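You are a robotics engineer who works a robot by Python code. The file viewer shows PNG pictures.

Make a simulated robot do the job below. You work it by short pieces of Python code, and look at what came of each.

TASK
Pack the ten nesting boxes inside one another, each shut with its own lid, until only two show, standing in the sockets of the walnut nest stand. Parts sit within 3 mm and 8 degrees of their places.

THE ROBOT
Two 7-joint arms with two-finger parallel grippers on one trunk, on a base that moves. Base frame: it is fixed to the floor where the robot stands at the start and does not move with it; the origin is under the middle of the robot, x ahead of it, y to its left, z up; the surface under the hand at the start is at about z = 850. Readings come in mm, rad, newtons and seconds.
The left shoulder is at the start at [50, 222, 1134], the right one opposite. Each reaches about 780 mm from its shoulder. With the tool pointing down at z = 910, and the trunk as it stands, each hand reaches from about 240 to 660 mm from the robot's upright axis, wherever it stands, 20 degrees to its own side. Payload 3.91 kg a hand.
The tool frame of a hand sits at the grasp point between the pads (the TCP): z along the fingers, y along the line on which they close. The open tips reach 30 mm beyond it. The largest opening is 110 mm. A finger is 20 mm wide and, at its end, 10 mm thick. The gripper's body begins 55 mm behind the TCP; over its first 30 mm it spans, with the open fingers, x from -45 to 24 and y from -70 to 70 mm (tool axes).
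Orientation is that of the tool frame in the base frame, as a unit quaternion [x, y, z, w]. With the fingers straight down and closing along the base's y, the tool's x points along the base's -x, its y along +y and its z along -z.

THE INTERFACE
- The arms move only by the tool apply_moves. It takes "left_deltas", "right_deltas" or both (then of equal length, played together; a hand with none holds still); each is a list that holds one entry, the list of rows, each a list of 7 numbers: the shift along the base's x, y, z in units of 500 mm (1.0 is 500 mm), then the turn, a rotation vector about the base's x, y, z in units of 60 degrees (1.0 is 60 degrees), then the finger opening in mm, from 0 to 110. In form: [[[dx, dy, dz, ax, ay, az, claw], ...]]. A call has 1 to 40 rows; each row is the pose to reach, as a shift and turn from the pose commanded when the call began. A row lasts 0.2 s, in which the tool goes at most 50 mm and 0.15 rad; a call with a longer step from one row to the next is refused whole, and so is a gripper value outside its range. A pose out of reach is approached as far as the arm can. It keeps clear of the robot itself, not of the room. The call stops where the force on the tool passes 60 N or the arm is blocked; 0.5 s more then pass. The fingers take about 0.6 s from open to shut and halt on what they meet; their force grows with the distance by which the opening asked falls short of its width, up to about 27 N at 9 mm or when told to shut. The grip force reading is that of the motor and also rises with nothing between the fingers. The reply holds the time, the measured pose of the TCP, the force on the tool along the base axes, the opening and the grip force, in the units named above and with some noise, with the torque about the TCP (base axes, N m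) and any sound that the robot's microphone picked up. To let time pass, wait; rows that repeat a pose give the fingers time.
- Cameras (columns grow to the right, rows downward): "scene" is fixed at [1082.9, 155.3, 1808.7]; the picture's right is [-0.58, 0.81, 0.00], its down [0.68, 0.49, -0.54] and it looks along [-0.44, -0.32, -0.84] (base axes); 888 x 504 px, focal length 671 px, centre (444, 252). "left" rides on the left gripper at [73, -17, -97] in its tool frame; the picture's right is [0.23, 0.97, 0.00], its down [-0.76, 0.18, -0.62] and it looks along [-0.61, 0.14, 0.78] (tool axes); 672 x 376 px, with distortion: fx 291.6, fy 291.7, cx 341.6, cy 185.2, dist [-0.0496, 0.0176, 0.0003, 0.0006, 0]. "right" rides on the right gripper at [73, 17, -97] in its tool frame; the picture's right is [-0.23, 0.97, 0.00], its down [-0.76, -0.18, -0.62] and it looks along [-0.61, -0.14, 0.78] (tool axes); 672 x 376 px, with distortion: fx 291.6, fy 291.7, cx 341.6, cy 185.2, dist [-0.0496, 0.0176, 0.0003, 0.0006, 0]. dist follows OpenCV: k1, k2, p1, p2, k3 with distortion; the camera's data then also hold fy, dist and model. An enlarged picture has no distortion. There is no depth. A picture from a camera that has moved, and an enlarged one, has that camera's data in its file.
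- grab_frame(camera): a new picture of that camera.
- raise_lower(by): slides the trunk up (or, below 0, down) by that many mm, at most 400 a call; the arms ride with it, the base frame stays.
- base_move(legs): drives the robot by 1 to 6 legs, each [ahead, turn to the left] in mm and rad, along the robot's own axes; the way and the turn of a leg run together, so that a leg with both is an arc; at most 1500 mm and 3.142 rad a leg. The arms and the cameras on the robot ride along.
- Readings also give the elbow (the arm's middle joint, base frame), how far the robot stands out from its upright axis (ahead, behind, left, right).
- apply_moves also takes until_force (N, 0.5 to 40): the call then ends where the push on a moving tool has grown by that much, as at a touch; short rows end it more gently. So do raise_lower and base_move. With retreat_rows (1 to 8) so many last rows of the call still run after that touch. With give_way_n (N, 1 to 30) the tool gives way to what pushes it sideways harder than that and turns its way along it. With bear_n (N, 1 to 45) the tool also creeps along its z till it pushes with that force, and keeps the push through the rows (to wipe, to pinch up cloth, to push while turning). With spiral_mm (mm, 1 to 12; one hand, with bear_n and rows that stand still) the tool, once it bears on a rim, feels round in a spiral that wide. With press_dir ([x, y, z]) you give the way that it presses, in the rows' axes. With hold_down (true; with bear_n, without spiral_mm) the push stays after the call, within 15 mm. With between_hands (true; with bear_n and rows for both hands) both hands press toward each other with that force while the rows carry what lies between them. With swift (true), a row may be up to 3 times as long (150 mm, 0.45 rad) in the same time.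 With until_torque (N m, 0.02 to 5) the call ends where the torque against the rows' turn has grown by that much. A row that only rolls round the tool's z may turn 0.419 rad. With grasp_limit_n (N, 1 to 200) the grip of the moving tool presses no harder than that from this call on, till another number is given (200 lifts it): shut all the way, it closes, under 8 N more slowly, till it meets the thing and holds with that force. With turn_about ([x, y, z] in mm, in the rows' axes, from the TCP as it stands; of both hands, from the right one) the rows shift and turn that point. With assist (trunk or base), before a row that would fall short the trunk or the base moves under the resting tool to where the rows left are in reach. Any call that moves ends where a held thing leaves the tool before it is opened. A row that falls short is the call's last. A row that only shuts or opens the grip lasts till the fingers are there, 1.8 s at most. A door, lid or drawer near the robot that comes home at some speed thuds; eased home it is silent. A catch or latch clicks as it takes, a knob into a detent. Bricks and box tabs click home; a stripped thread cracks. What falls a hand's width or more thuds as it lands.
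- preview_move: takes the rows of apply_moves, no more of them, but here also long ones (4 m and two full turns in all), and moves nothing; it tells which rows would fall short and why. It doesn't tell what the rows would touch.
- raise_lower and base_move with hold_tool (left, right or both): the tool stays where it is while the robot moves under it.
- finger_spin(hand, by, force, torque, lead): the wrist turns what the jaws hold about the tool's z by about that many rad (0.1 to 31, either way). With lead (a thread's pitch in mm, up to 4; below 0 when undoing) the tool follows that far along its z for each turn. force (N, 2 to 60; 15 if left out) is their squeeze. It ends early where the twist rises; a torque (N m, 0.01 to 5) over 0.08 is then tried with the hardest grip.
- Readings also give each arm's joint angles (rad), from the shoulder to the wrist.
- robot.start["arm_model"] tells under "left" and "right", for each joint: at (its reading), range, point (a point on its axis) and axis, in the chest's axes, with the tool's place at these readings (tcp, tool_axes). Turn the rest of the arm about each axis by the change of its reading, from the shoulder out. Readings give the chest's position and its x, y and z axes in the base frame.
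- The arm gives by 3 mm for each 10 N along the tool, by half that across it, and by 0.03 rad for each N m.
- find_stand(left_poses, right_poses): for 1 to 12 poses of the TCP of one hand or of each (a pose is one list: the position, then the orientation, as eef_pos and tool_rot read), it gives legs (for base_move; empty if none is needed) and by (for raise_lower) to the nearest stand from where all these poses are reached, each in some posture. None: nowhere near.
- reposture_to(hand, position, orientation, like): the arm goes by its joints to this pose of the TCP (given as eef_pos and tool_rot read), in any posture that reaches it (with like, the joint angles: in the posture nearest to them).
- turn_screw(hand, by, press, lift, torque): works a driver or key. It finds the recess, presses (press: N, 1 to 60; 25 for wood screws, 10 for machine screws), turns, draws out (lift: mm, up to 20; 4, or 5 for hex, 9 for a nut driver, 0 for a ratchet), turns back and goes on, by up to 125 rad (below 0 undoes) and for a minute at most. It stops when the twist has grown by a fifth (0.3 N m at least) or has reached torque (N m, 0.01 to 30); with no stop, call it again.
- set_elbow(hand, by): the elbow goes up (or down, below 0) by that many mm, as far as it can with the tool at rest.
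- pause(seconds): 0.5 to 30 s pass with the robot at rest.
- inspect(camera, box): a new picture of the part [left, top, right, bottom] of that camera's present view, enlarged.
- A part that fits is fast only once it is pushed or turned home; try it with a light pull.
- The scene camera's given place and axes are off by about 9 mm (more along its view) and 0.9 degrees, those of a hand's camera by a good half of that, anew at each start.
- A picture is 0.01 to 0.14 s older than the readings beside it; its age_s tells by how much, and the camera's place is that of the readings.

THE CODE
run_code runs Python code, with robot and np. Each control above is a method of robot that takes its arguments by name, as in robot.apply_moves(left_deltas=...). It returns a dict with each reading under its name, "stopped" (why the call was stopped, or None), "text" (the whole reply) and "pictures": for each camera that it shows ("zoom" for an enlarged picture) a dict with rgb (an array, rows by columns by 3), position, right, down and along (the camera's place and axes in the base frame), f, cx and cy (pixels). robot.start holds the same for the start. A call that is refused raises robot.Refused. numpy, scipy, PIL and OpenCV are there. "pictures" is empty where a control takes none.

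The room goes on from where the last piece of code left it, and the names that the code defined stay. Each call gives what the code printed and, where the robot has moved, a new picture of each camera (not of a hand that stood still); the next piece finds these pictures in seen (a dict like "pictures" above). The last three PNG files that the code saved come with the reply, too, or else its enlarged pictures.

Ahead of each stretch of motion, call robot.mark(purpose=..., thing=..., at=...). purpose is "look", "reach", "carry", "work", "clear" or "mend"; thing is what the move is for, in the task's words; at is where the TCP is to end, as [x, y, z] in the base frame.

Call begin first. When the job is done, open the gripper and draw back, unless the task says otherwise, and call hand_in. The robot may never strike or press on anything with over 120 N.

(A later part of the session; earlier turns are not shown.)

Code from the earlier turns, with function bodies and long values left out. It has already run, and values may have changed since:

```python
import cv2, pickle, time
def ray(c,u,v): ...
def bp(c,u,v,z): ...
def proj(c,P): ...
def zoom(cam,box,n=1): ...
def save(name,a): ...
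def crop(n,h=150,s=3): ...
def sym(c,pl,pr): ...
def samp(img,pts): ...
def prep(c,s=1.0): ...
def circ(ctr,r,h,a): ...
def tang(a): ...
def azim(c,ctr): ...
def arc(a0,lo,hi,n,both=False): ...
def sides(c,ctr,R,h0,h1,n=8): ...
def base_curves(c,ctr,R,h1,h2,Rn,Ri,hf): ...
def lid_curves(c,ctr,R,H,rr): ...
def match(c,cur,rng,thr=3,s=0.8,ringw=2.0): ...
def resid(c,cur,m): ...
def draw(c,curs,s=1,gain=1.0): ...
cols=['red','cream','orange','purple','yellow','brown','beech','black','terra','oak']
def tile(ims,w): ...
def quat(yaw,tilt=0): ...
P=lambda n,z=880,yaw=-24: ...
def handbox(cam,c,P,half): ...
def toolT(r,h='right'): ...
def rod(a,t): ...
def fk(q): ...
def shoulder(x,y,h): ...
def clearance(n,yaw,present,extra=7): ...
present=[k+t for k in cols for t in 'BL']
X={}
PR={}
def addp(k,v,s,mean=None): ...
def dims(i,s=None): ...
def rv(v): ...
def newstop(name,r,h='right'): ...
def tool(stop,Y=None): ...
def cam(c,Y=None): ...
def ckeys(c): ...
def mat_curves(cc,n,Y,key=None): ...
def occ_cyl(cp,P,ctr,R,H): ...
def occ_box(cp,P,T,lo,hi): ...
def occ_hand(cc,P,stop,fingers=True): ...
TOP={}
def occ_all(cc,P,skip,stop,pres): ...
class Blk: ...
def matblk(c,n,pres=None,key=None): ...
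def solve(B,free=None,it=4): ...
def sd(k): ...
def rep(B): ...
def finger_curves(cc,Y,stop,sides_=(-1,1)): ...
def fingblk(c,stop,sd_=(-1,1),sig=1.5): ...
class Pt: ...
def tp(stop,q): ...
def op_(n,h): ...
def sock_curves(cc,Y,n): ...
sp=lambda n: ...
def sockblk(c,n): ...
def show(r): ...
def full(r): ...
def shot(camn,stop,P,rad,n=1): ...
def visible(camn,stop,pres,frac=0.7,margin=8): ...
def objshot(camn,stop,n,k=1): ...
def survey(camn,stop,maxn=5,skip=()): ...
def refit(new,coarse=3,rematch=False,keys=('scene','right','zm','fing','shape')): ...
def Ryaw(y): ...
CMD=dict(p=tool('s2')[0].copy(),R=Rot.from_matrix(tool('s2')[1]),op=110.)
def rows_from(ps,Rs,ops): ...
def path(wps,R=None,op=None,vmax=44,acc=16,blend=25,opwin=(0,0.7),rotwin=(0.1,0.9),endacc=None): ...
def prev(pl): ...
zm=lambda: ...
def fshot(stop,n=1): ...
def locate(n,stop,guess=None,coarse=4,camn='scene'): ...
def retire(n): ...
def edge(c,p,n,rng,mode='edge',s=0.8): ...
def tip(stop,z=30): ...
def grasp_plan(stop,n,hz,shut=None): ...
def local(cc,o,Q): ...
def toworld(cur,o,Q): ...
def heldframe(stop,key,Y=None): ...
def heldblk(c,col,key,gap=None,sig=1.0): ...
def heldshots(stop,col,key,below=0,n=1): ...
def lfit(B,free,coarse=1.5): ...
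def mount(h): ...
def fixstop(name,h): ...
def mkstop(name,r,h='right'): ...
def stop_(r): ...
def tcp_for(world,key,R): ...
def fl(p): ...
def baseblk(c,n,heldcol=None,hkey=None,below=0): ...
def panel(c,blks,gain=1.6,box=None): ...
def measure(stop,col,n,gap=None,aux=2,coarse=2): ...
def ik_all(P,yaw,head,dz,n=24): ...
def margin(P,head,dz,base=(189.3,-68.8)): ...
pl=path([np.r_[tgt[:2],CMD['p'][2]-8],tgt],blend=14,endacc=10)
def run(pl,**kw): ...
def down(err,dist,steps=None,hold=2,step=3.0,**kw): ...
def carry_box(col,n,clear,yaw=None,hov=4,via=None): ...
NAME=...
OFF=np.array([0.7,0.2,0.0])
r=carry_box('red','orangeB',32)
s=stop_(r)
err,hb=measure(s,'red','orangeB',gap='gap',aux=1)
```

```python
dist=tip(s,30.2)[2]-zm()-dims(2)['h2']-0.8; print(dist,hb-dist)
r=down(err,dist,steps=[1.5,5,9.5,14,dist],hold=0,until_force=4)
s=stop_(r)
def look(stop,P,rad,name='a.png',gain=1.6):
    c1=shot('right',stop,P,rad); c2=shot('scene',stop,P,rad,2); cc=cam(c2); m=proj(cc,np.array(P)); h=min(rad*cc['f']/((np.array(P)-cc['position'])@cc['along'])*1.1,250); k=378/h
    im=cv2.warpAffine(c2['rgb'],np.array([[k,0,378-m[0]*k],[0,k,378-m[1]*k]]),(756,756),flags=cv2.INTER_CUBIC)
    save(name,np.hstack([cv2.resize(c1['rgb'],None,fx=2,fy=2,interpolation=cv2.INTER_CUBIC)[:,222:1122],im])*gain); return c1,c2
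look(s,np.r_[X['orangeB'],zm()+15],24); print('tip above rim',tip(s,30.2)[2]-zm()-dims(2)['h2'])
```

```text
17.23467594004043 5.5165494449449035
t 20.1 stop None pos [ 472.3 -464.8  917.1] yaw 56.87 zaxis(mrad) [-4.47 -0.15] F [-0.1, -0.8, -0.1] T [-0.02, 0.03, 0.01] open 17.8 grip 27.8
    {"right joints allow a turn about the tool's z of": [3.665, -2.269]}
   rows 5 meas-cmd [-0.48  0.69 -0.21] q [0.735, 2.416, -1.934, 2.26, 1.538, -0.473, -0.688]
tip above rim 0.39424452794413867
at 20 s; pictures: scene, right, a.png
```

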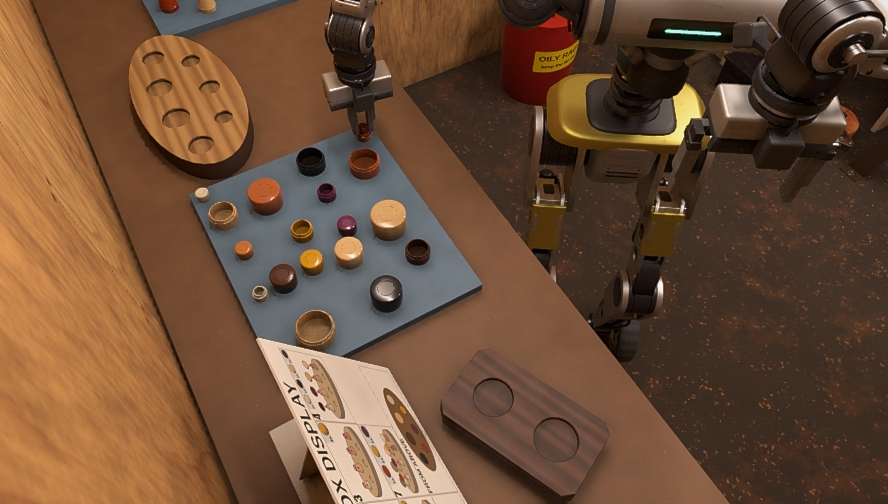

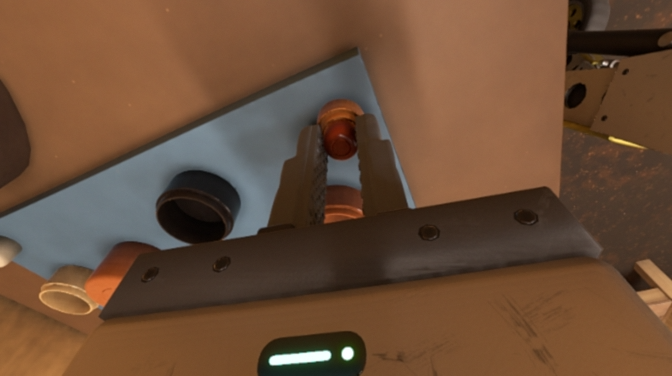

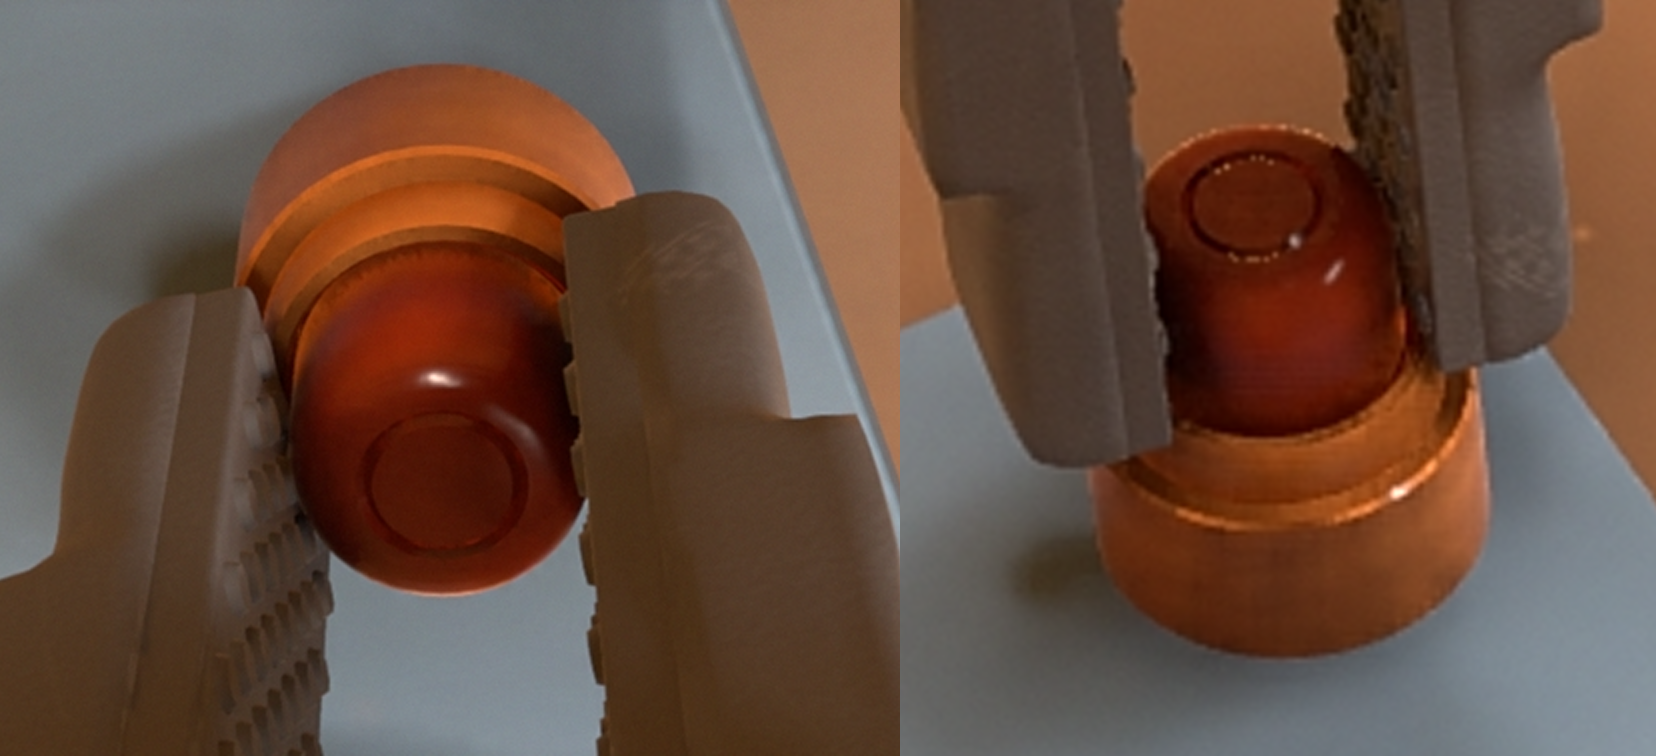

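```python
def boxH(i): d=dims(i); return d['h1']+1.2+d['H']
def release(col,n):
    i=cols.index(col); d=dims(i); TOP[n]=2.5+boxH(i); op=2*d['R']+10
    p0=CMD['p'].copy(); tgt=np.r_[p0[:2],zm()+TOP[n]+30+8]
    robot.mark(purpose='clear',thing='%s box, now inside the %s box'%(NAME[col],NAME[n[:-1]]),at=fl(tgt))
    sv=CMD['op']; CMD['op']=op; ps,Rs,ops=path([tgt],acc=16)
    return run(([p0]+ps,[CMD['R']]+Rs,[op]+ops))
def check(stop,names=None):
    out={}
    for n in (names or present):
        d=dims(cols.index(n[:-1])); h=d['h2'] if n[-1]=='B' else d['H']; old=X[n].copy()
        c=shot('scene',stop,np.r_[old,zm()+h/2],np.hypot(d['R'],h/2)+6); b=baseblk(c,n) if n[-1]=='B' else matblk(c,n)
        b.match(0.6,coarse=3)
        if len(b.res(X))<40: out[n]='hidden'; continue
        pr=PR[n]; addp(n,old,5); solve([b],free=[n],it=2); b.match(0.4); solve([b],free=[n],it=2); e=b.res(X); tot=sum((~b.occ(b.cur()[0],P,k)).sum() for k,(P,T) in b.cur()[1].items())
        dd=X[n]-old; q=np.median(np.abs(e))*b.px if len(e) else 9; good=q<0.42 and len(e)>0.7*tot
        out[n]='%s%s q%.2f %d/%d'%('' if good else 'UNSURE ',dd,q,len(e),tot)
        if good and np.linalg.norm(dd)>0.25: retire(n); addp(n,X[n],.3)
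        else: X[n]=old; PR[n]=pr
    print(out); return out
def pathclear(a,b,rad,skip=()):
    h=0
    for n in present:
        if n in skip: continue
        d=dims(cols.index(n[:-1])); v=b[:2]-a[:2]; t=np.clip((X[n]-a[:2])@v/(v@v),0,1)
        if np.linalg.norm(a[:2]+t*v-X[n])<rad+d['R']+25: h=max(h,TOP.get(n,d['h2'] if n[-1]=='B' else d['H']))
    return h
def reach_lid(col,yaw,hz,extra=14):
    n=col+'L'; d=dims(cols.index(col)); op=2*d['R']+extra; tgt=np.r_[X[n],zm()+30+d['H']+5]-OFF
    zt=max(zm()+30+pathclear(CMD['p'],tgt,op/2+15)+18,tgt[2]+15,CMD['p'][2]); v=tgt[:2]-CMD['p'][:2]; v/=np.linalg.norm(v)
    robot.mark(purpose='reach',thing='%s lid'%NAME[col],at=fl(np.r_[X[n],zm()+30+hz]))
    w=[np.r_[CMD['p'][:2]+v*22,zt]] if zt>CMD['p'][2]+2 else []
    r=run(path(w+[np.r_[tgt[:2],zt],tgt],Ryaw(yaw),op,blend=16,endacc=12,opwin=(0.1,0.7)))
    s=stop_(r); old=X[n].copy(); retire(n); addp(n,old,1.0)
    B=[objshot('right',s,n),objshot('scene',s,n)]+survey('right',s,2,skip=[n]); lfit(B,['n_'+s,n],2.5)
    print('  lid moved',X[n]-old,'err',X[n]-tip(s,26)[:2],'tool-cmd',tool(s)[0]-CMD['p'])
    save('a.png',np.hstack([panel(B[0].c,B[:1]),panel(B[1].c,B[1:2])]) if len(B[1].res(X))>5 else B[0].pic()); return s
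r=release('red','orangeB'); s=stop_(r); o=check(s,['orangeL','orangeB'])
assert 'UNSURE' not in o['orangeL']
s=reach_lid('orange',50,8.5)
```

```text
t 21.2 stop None pos [ 471.5 -464.   935.1] yaw 56.87 zaxis(mrad) [-4.47 -0.15] F [0.0, 0.5, 0.2] T [0.02, -0.02, -0.04] open 28.7 grip 0.0
    {"right joints allow a turn about the tool's z of": [4.712, -2.094]}
   rows 3 meas-cmd [-1.28  1.49  0.78] q [0.723, 2.471, -1.89, 2.281, 1.616, -0.508, -0.757]
{'orangeL': '[ 0.08 -0.01] q0.29 119/124', 'orangeB': '[-0.83 -0.75] q0.23 158/170'}
t 23.9 stop None pos [ 788.9 -454.1  922.4] yaw 49.95 zaxis(mrad) [ 0.84 -1.81] F [-0.2, 0.4, -0.1] T [0.0, -0.01, -0.01] open 42.9 grip 0.1
    {"right joints allow a turn about the tool's z of": [3.665, -2.269]}
   rows 11 meas-cmd [ 1.18 -1.06 -0.31] q [0.66, 1.62, -1.087, 1.225, 1.763, -1.183, -0.724]
right:s12:orangeL n123 0.24; scene:s12:orangeL n116 0.42; right:s12:yellowB n236 0.31; right:s12:yellowL n121 0.76
  n_s12 [-0.34 -0.66 -0.9   0.63 -2.09  1.96] [0.05 0.04 0.07 0.52 0.72 0.35]
  orangeL [ 788.49 -453.05] [0.03 0.03]
  lid moved [ 0.07 -0.22] err [-1.02  0.41] tool-cmd [ 1.71 -0.5  -0.06]
at 24 s; pictures: scene, right, a.png
```

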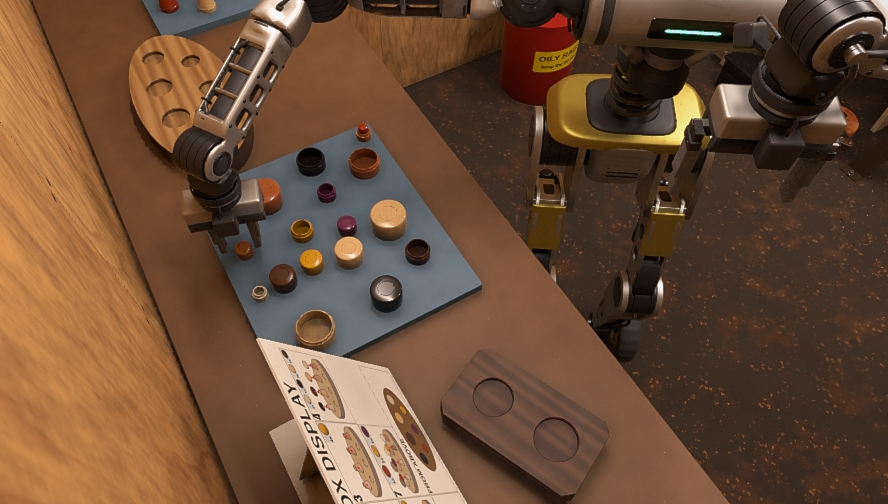

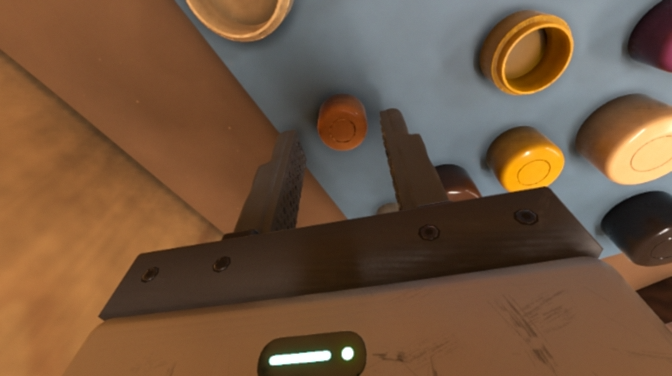

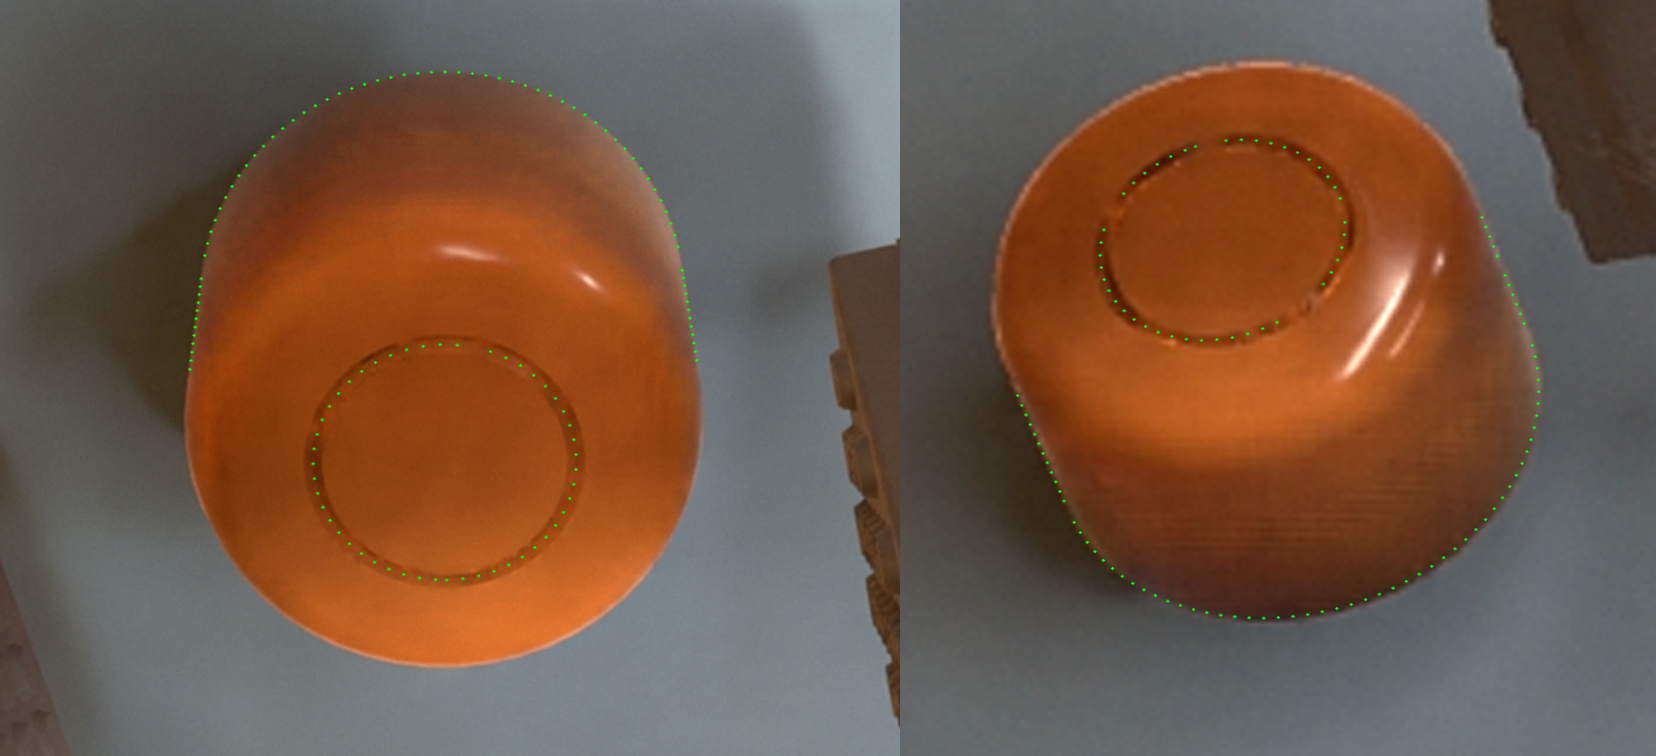

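```python
def grip(s,col,hz):
    n=col+'L'; key='h_'+col; d=dims(cols.index(col))
    r=run(grasp_plan(s,n,hz)); s=stop_(r); present.remove(n); p,M=tool(s)
    addp(key,np.r_[(np.r_[X[n],zm()]-p)@M*[1,0,1],0,0],[1.,.15,1.,5,10])
    c1,c2=heldshots(s,col,key); A=survey('right',s,2)
    for b in A: b.sig=2
    lfit([heldblk(c1,col,key),heldblk(c2,col,key)]+A,['n_'+s,key]); print('  lid at',heldframe(s,key)[0]-np.r_[X[n],zm()],'tool-cmd',tool(s)[0]-CMD['p'])
    assert abs(r['right_opening']-2*d['R'])<2.5
    return s
def carry_lid(col,yaw=None,hov=4,off=None):
    n=col+'B'; key='h_'+col; d=dims(cols.index(col)); R_=CMD['R'] if yaw is None else Ryaw(yaw); top=TOP.get(n,d['h2'])
    tgt=tcp_for(np.r_[X[n],zm()+top+hov],key,R_)
    if off is not None: tgt+=OFF-off
    zt=max(zm()+X[key][2]+pathclear(CMD['p'],tgt,d['R']+15)+18,tgt[2]+14)
    robot.mark(purpose='carry',thing='%s lid onto the %s box'%(NAME[col],NAME[col]),at=fl(tgt-[0,0,top+hov-d['h1']]))
    r=run(path([np.r_[CMD['p'][:2],zt],np.r_[tgt[:2],zt],tgt],R_,blend=14,endacc=10)); return stop_(r)
print(check(s,['orangeB']))
c=shot('scene',s,np.r_[X['orangeB'],zm()+14],20,2); save('b.png',cv2.resize(c['rgb'][162:342,354:534],None,fx=4,fy=4,interpolation=cv2.INTER_CUBIC)*1.5)
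s=grip(s,'orange',7.0)
s=carry_lid('orange',off=np.array([0,1,0.3])); err,hb=measure(s,'orange','orangeB',aux=1)
```

```text
{'orangeB': '[ 0.03 -0.02] q0.18 161/170'}
{'orangeB': '[ 0.03 -0.02] q0.18 161/170'}
t 25.4 stop None pos [ 787.  -451.6  904.8] yaw 49.95 zaxis(mrad) [1.81 0.84] F [-0.8, -0.8, -0.2] T [-0.03, -0.02, -0.04] open 26.7 grip 27.0
    {"right joints allow a turn about the tool's z of": [3.665, -2.269]}
   rows 4 meas-cmd [ 0.29  1.02 -1.15] q [0.637, 1.597, -1.107, 1.215, 1.768, -1.141, -0.723]
held:right n94 0.32; held:scene n69 0.26; right:s13:yellowB n236 0.20; right:s13:yellowL n66 1.25
  n_s13 [-0.9   0.16  0.22  0.78 -0.55  0.68] [0.06 0.08 0.11 1.01 1.04 0.77]
  h_orange [ 0.84  0.02 35.69 -0.21 -6.63] [0.05 0.03 0.1  2.38 3.11]
  lid at [-1.31  0.95  0.54] tool-cmd [ 1.03  1.1  -0.83]
t 28.2 stop None pos [ 470.4 -464.6  936.5] yaw 49.95 zaxis(mrad) [1.81 0.84] F [0.1, 0.6, 0.1] T [0.0, 0.03, 0.0] open 26.7 grip 26.7
    {"right joints allow a turn about the tool's z of": [4.712, -2.269]}
   rows 12 meas-cmd [-2.22  0.51  0.79] q [0.653, 2.47, -1.878, 2.288, 1.66, -0.445, -0.665]
held:right n95 0.28; right:orangeB n88 0.29; held:scene n85 0.34; scene:orangeB n156 0.23; right:s14:blackB n176 0.18
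  n_s14 [ 0.16 -0.78 -0.76 -1.04 -0.33  0.09] [0.06 0.07 0.12 0.99 0.83 0.51]
  h_orange [ 0.89  0.03 35.82 -0.01  1.84] [0.06 0.04 0.11 2.69 3.67]
  orangeB [ 472.06 -464.7 ] [0.04 0.04]
  slip [0.05 0.   0.13 0.21 8.48] base moved [0.   0.04] tool-cmd [-2.25 -0.05  0.81]
  ERR [2.28 1.1 ] bottom above mat 31.81 h1 12.94 h2 18.51 tilt mrad [0.87 0.75]
at 28 s; pictures: scene, right, b.png, a.png
```

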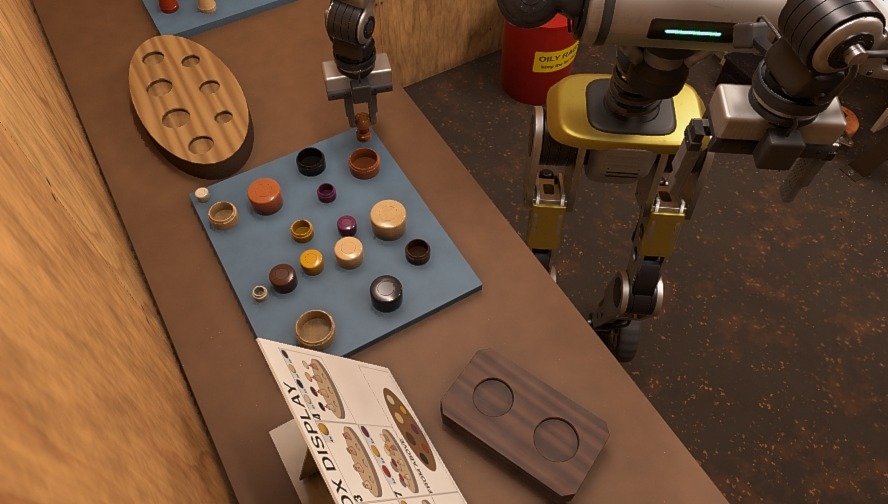

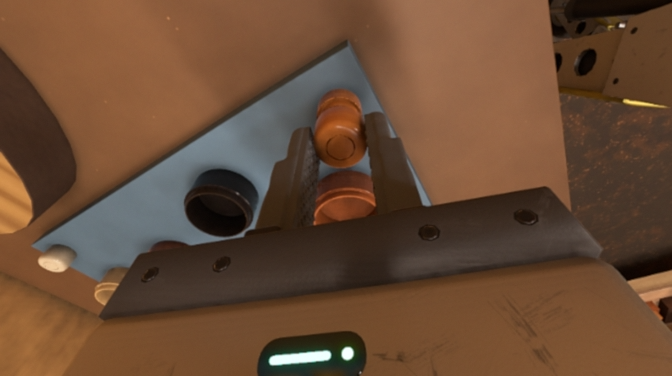

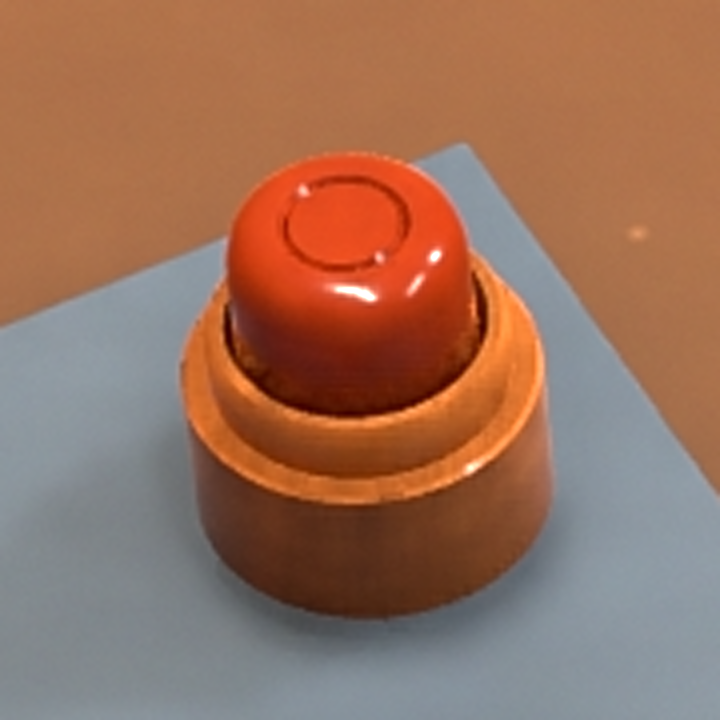

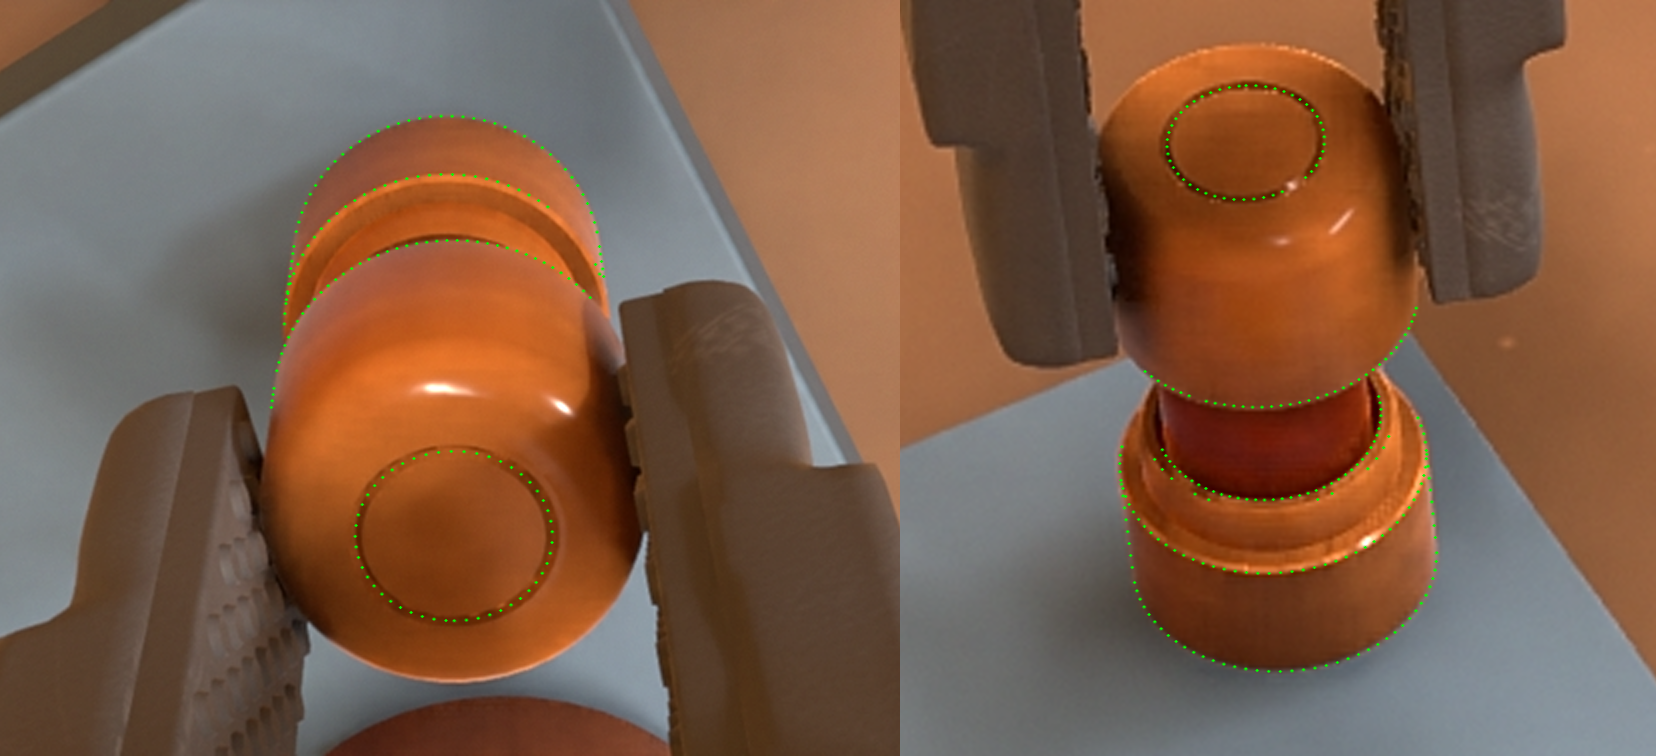

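```python
def lower(err,dist):
    tgt=CMD['p']+np.r_[err,-dist]; ps,Rs,ops=path([tgt],acc=5,endacc=6)
    for p in ps: p[:2]=tgt[:2]
    return stop_(run((ps,Rs,ops)))
s=lower(err*0.6,hb-dims(2)['h2']-2.2); err,hb=measure(s,'orange','orangeB',aux=1)
```

```text
t 29.1 stop None pos [ 473.7 -464.8  924.8] yaw 49.95 zaxis(mrad) [1.81 0.84] F [0.1, 0.4, 0.3] T [-0.01, -0.01, 0.04] open 26.7 grip 27.0
    {"right joints allow a turn about the tool's z of": [4.712, -2.269]}
   rows 3 meas-cmd [-0.28 -0.35  0.18] q [0.646, 2.419, -1.895, 2.272, 1.599, -0.414, -0.595]
held:right n94 0.27; right:orangeB n71 0.20; held:scene n80 0.33; scene:orangeB n84 0.21; right:s15:blackB n156 0.24
  n_s15 [-0.5   1.08  0.49  0.04 -0.39  0.02] [0.07 0.07 0.12 1.02 0.85 0.56]
  h_orange [ 0.96  0.05 35.75 -0.83  2.16] [0.05 0.04 0.12 2.41 3.14]
  orangeB [ 472.05 -464.73] [0.05 0.05]
  slip [ 0.07  0.02 -0.07 -0.82  0.31] base moved [-0.01 -0.03] tool-cmd [-1.15 -0.05  0.04]
  ERR [-0.17  0.46] bottom above mat 20.01 h1 12.94 h2 18.51 tilt mrad [0.64 0.86]
at 29 s; pictures: scene, right, a.png
```

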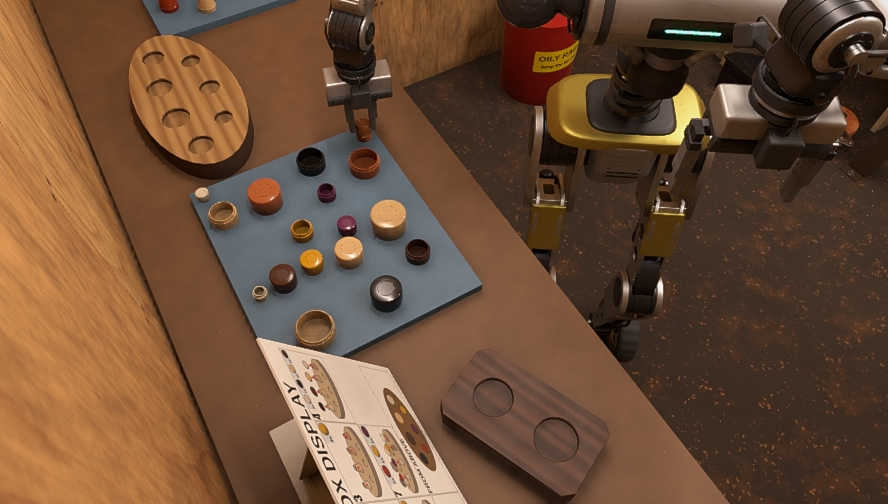

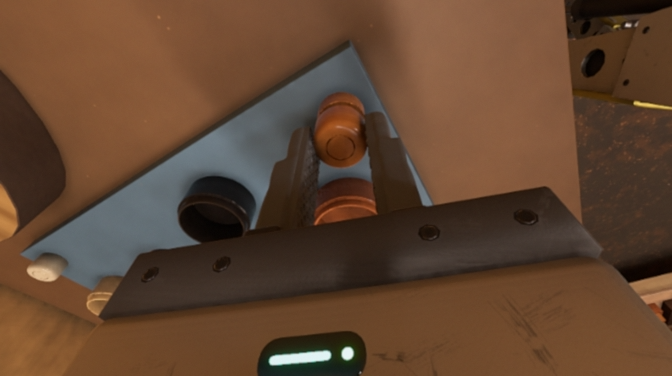

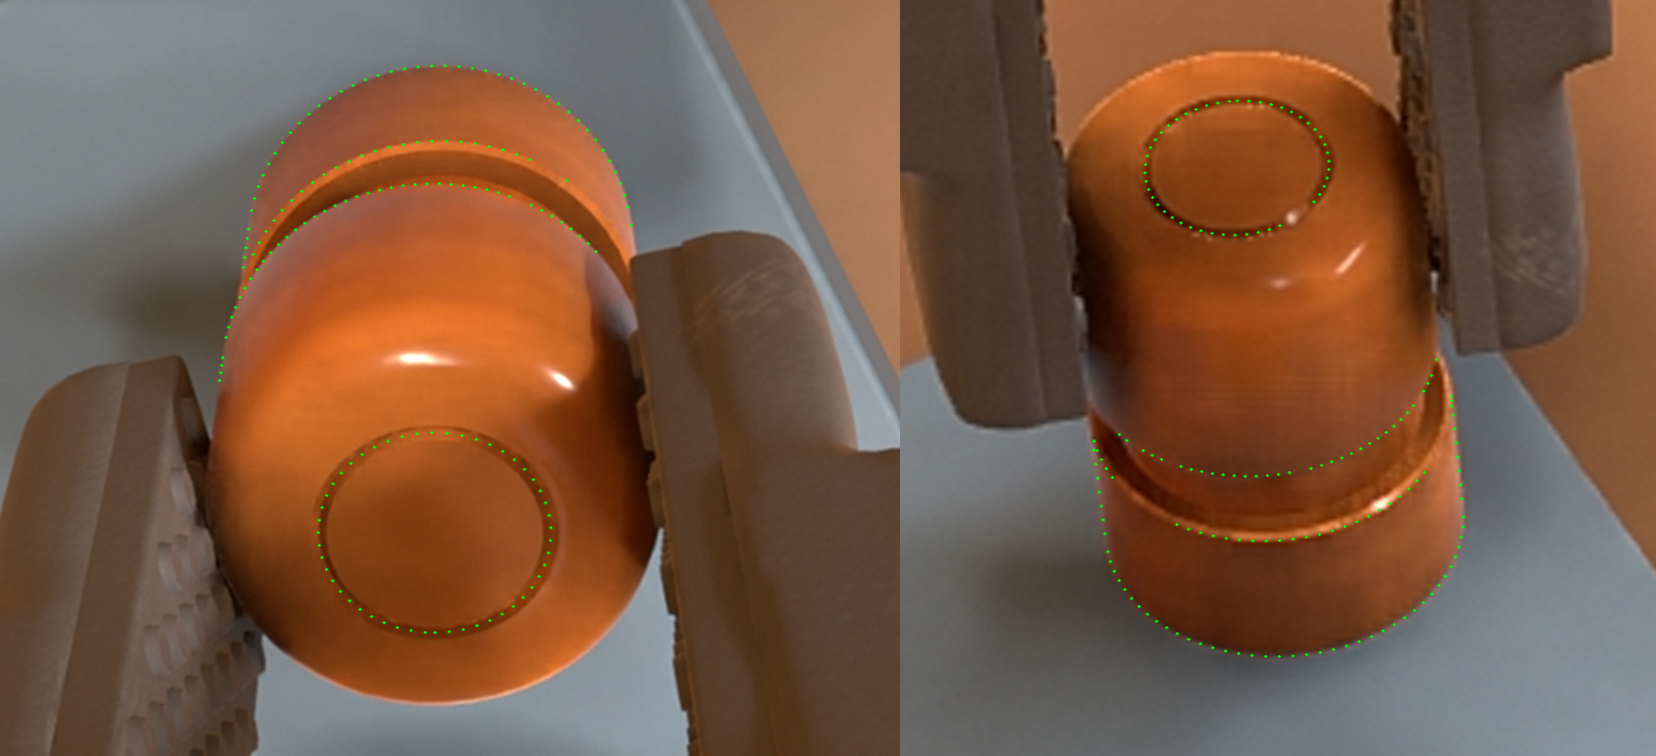

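```python
def press(col,err,hb,over=3.5):
    d=dims(cols.index(col))
    robot.mark(purpose='work',thing='press the %s lid home'%NAME[col],at=fl(CMD['p']+np.r_[err,-(hb-d['h1']-0.7)]))
    r=down(err,hb-d['h1']+over,step=2.4,hold=1,until_force=18); s=stop_(r)
    return r,s
r,s=press('orange',err,hb); err,hb=measure(s,'orange','orangeB',aux=1)
```

```text
t 30.5 stop None pos [ 473.8 -462.7  918.5] yaw 50.05 zaxis(mrad) [ 3.5  -2.78] F [-0.7, -0.8, 12.4] T [0.01, 0.03, -0.03] open 26.7 grip 27.2
    {"right joints allow a turn about the tool's z of": [3.491, -2.443], 'heard': 'snap'}
   rows 6 meas-cmd [-0.01  1.29  4.46] q [0.642, 2.389, -1.908, 2.264, 1.548, -0.394, -0.543]
held:right n95 0.18; right:orangeB n42 0.11; held:scene n84 0.25; scene:orangeB n47 0.36; right:s16:blackB n147 0.24
  n_s16 [-0.73  0.62  0.51  0.43 -0.37 -2.14] [0.09 0.08 0.12 1.08 0.97 0.67]
  h_orange [ 1.01  0.07 35.35 -1.04 -1.27] [0.05 0.04 0.12 2.33 2.89]
  orangeB [ 472.68 -464.07] [0.06 0.07]
  slip [ 0.05  0.02 -0.4  -0.21 -3.42] base moved [0.63 0.66] tool-cmd [-0.39  0.82  4.1 ]
  ERR [-0.1  -0.08] bottom above mat 13.91 h1 12.94 h2 18.51 tilt mrad [-1.57  1.01]
at 31 s; pictures: scene, right, a.png
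```

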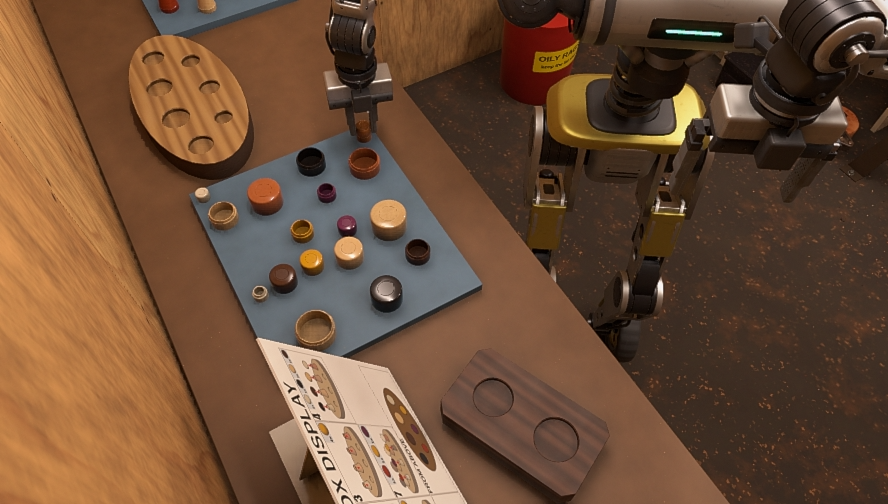

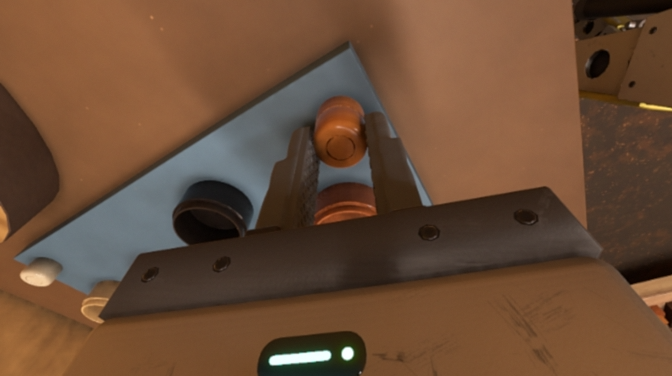

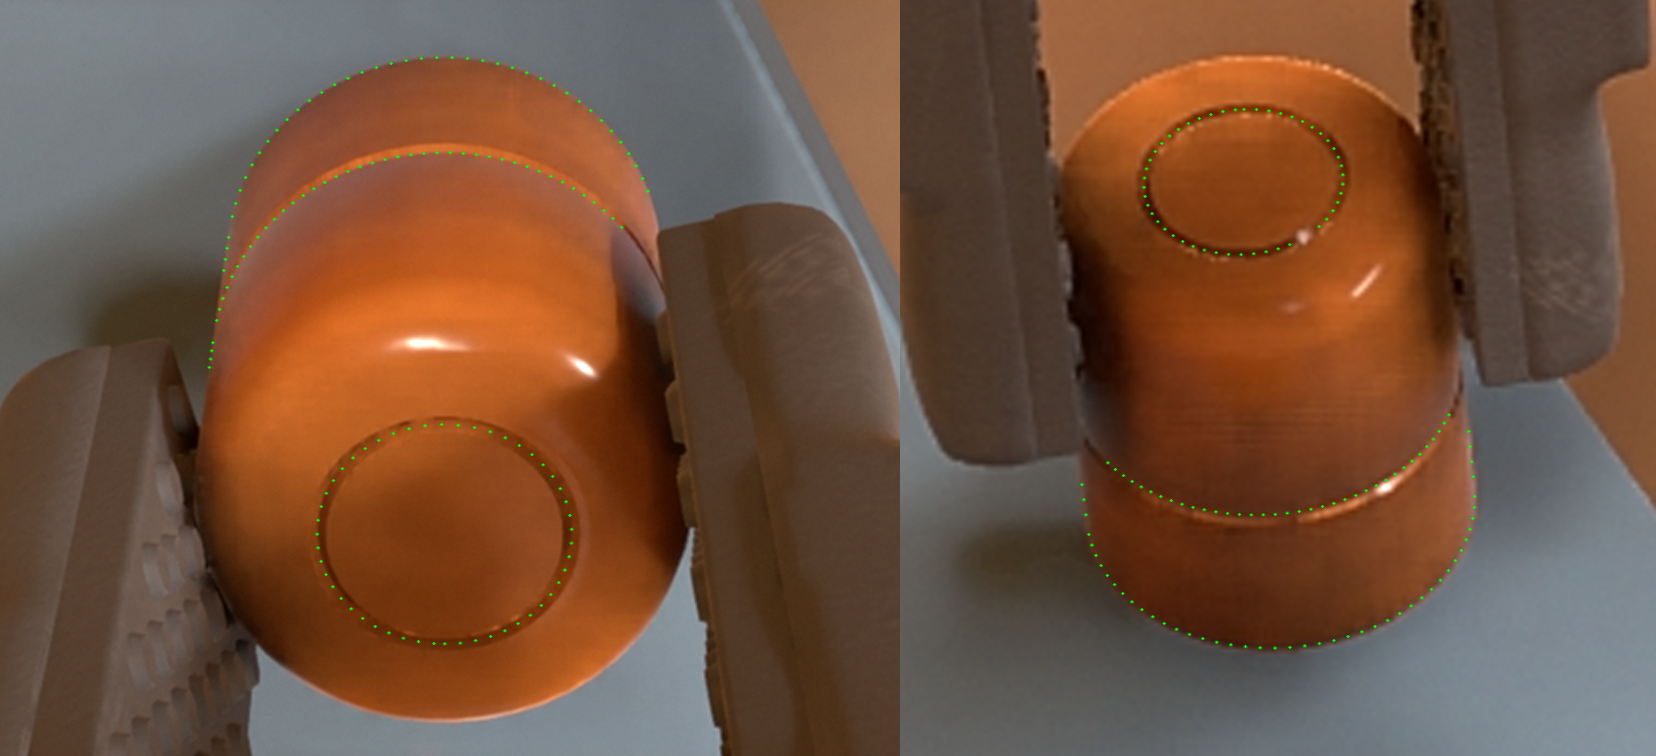

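```python
addp('gap',[1.2],0.2); OFF=np.array([0.6,0.5,0.0])
o=check(s,['yellowB','yellowL']); assert 'UNSURE' not in o['yellowB']
r=carry_box('orange','yellowB',44,yaw=22,hov=3); s=stop_(r); err,hb=measure(s,'orange','yellowB',gap='gap',aux=1)
```

```text
{'yellowB': '[-0.02 -0.  ] q0.16 236/238', 'yellowL': '[0.01 0.03] q0.17 117/124'}
t 33.2 stop None pos [ 703.5 -402.4  943.7] yaw 21.90 zaxis(mrad) [-0.76  3.93] F [0.2, -0.7, -0.7] T [0.02, -0.01, 0.01] open 26.7 grip 27.0
    {"right joints allow a turn about the tool's z of": [3.491, -2.967]}
   rows 11 meas-cmd [0.09 1.13 1.29] q [0.408, 1.941, -1.049, 1.775, 1.85, -0.925, 0.037]
held:right n98 0.35; right:yellowB n159 0.22; held:scene n85 0.22; scene:yellowB n155 0.23; right:s17:purpleL n104 0.78
  n_s17 [-0.39  0.4   0.04  0.48 -0.53 -1.84] [0.08 0.07 0.14 0.99 1.   0.76]
  h_orange [ 1.08  0.03 35.62 -0.38 -3.29] [0.06 0.03 0.13 1.93 2.03]
  yellowB [ 703.05 -403.35] [0.03 0.03]
  gap [1.33] [0.1]
  slip [ 0.06 -0.03  0.27  0.66 -2.02] base moved [0.01 0.  ] tool-cmd [0.07 0.95 0.66]
  ERR [ 0.66 -0.67] bottom above mat 24.28 h1 15.46 h2 21.03 tilt mrad [-0.39 -6.67]
at 33 s; pictures: scene, right, a.png
```

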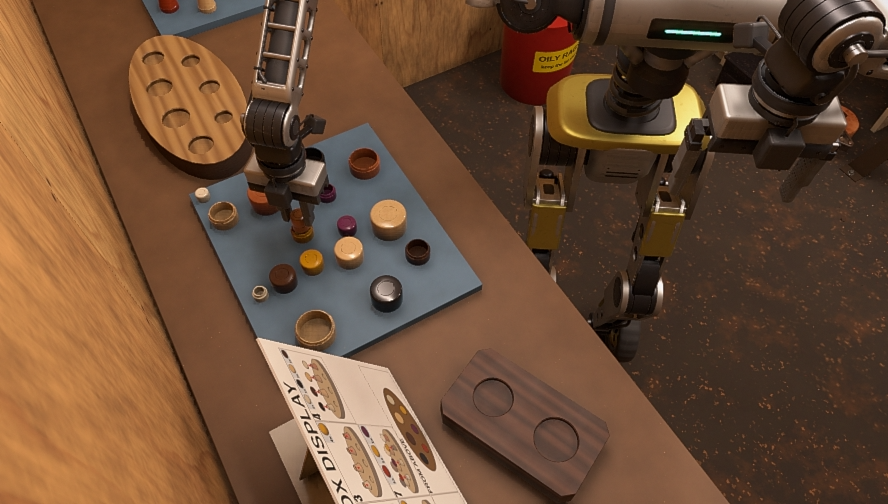

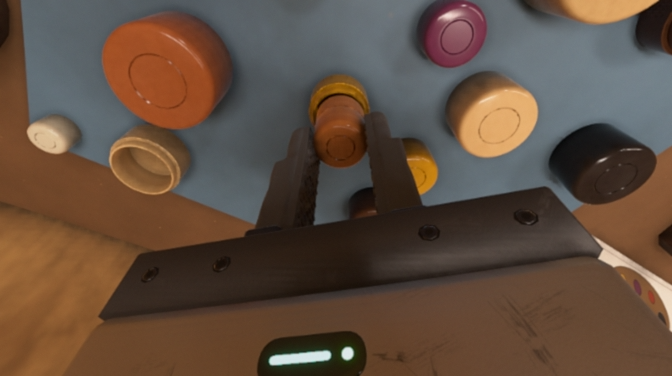

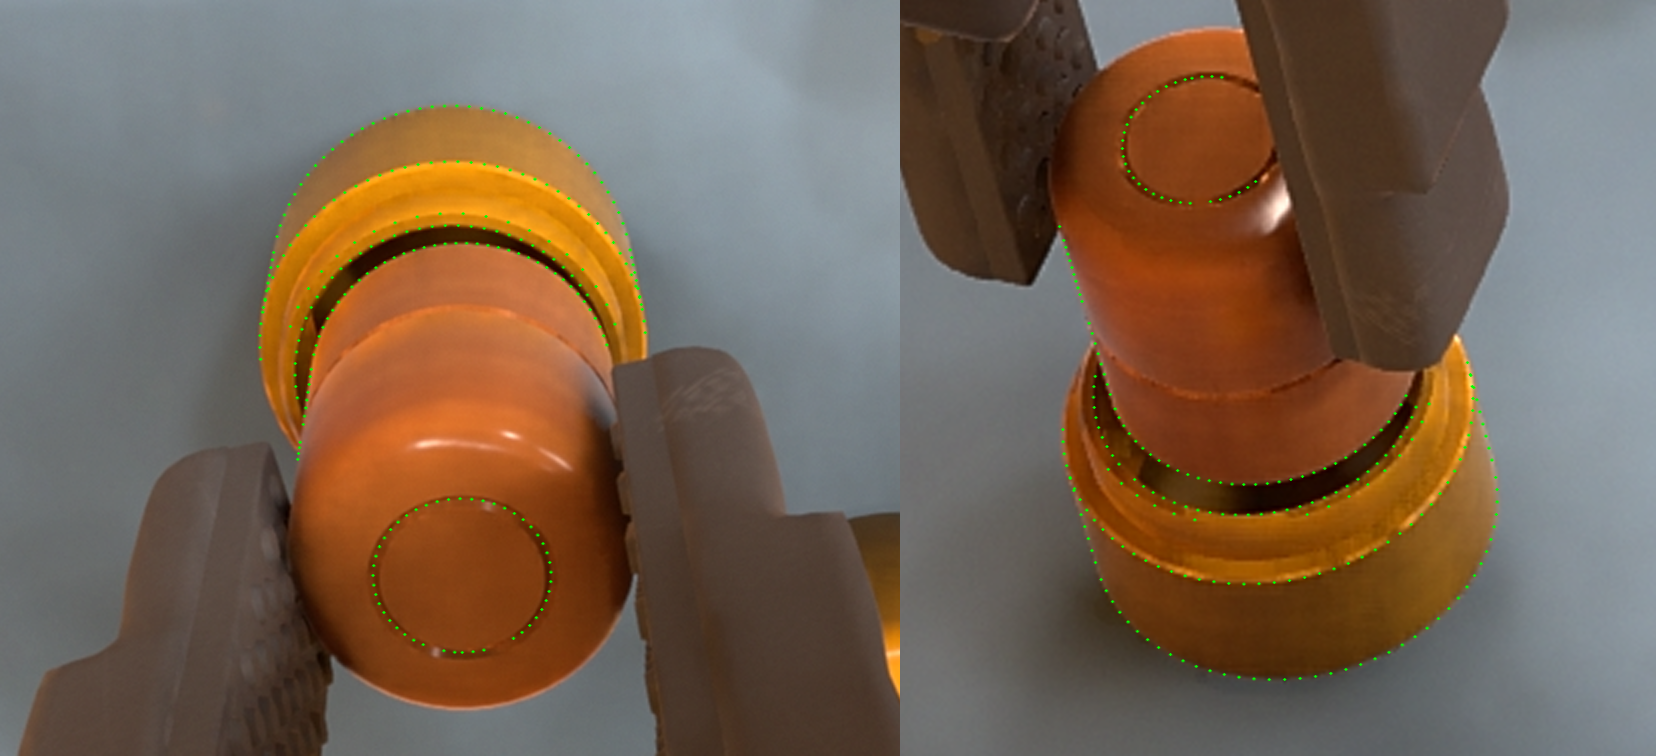

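```python
def insert(err,dist):
    n=int(np.ceil((dist-5)/4.8)); st=[1.2,4.0]+list(np.linspace(4,dist-1.5,n+1)[1:])+[dist]
    r=down(err,dist,steps=st,hold=0,until_force=4); s=stop_(r)
    if r['stopped']: CMD['p'][2]=tool(s)[0][2]-r['right_force'][2]*0.33
    return r,s
r,s=insert(err*0.75,hb-3.0)
look(s,np.r_[X['yellowB'],zm()+18],28); print('bottom',heldframe(s,'h_orange')[0]-[*X['yellowB'],zm()+dims(2)['h1']+1.3])
```

```text
t 34.9 stop None pos [ 704.6 -403.9  922.6] yaw 21.90 zaxis(mrad) [-0.76  3.93] F [-0.2, 0.1, 1.4] T [0.01, -0.03, -0.02] open 26.7 grip 27.4
    {"right joints allow a turn about the tool's z of": [3.491, -2.967]}
   rows 7 meas-cmd [0.69 0.14 1.48] q [0.389, 1.894, -1.07, 1.749, 1.82, -0.887, 0.045]
bottom [ 0.71 -0.61  2.95]
at 35 s; pictures: scene, right, a.png
```

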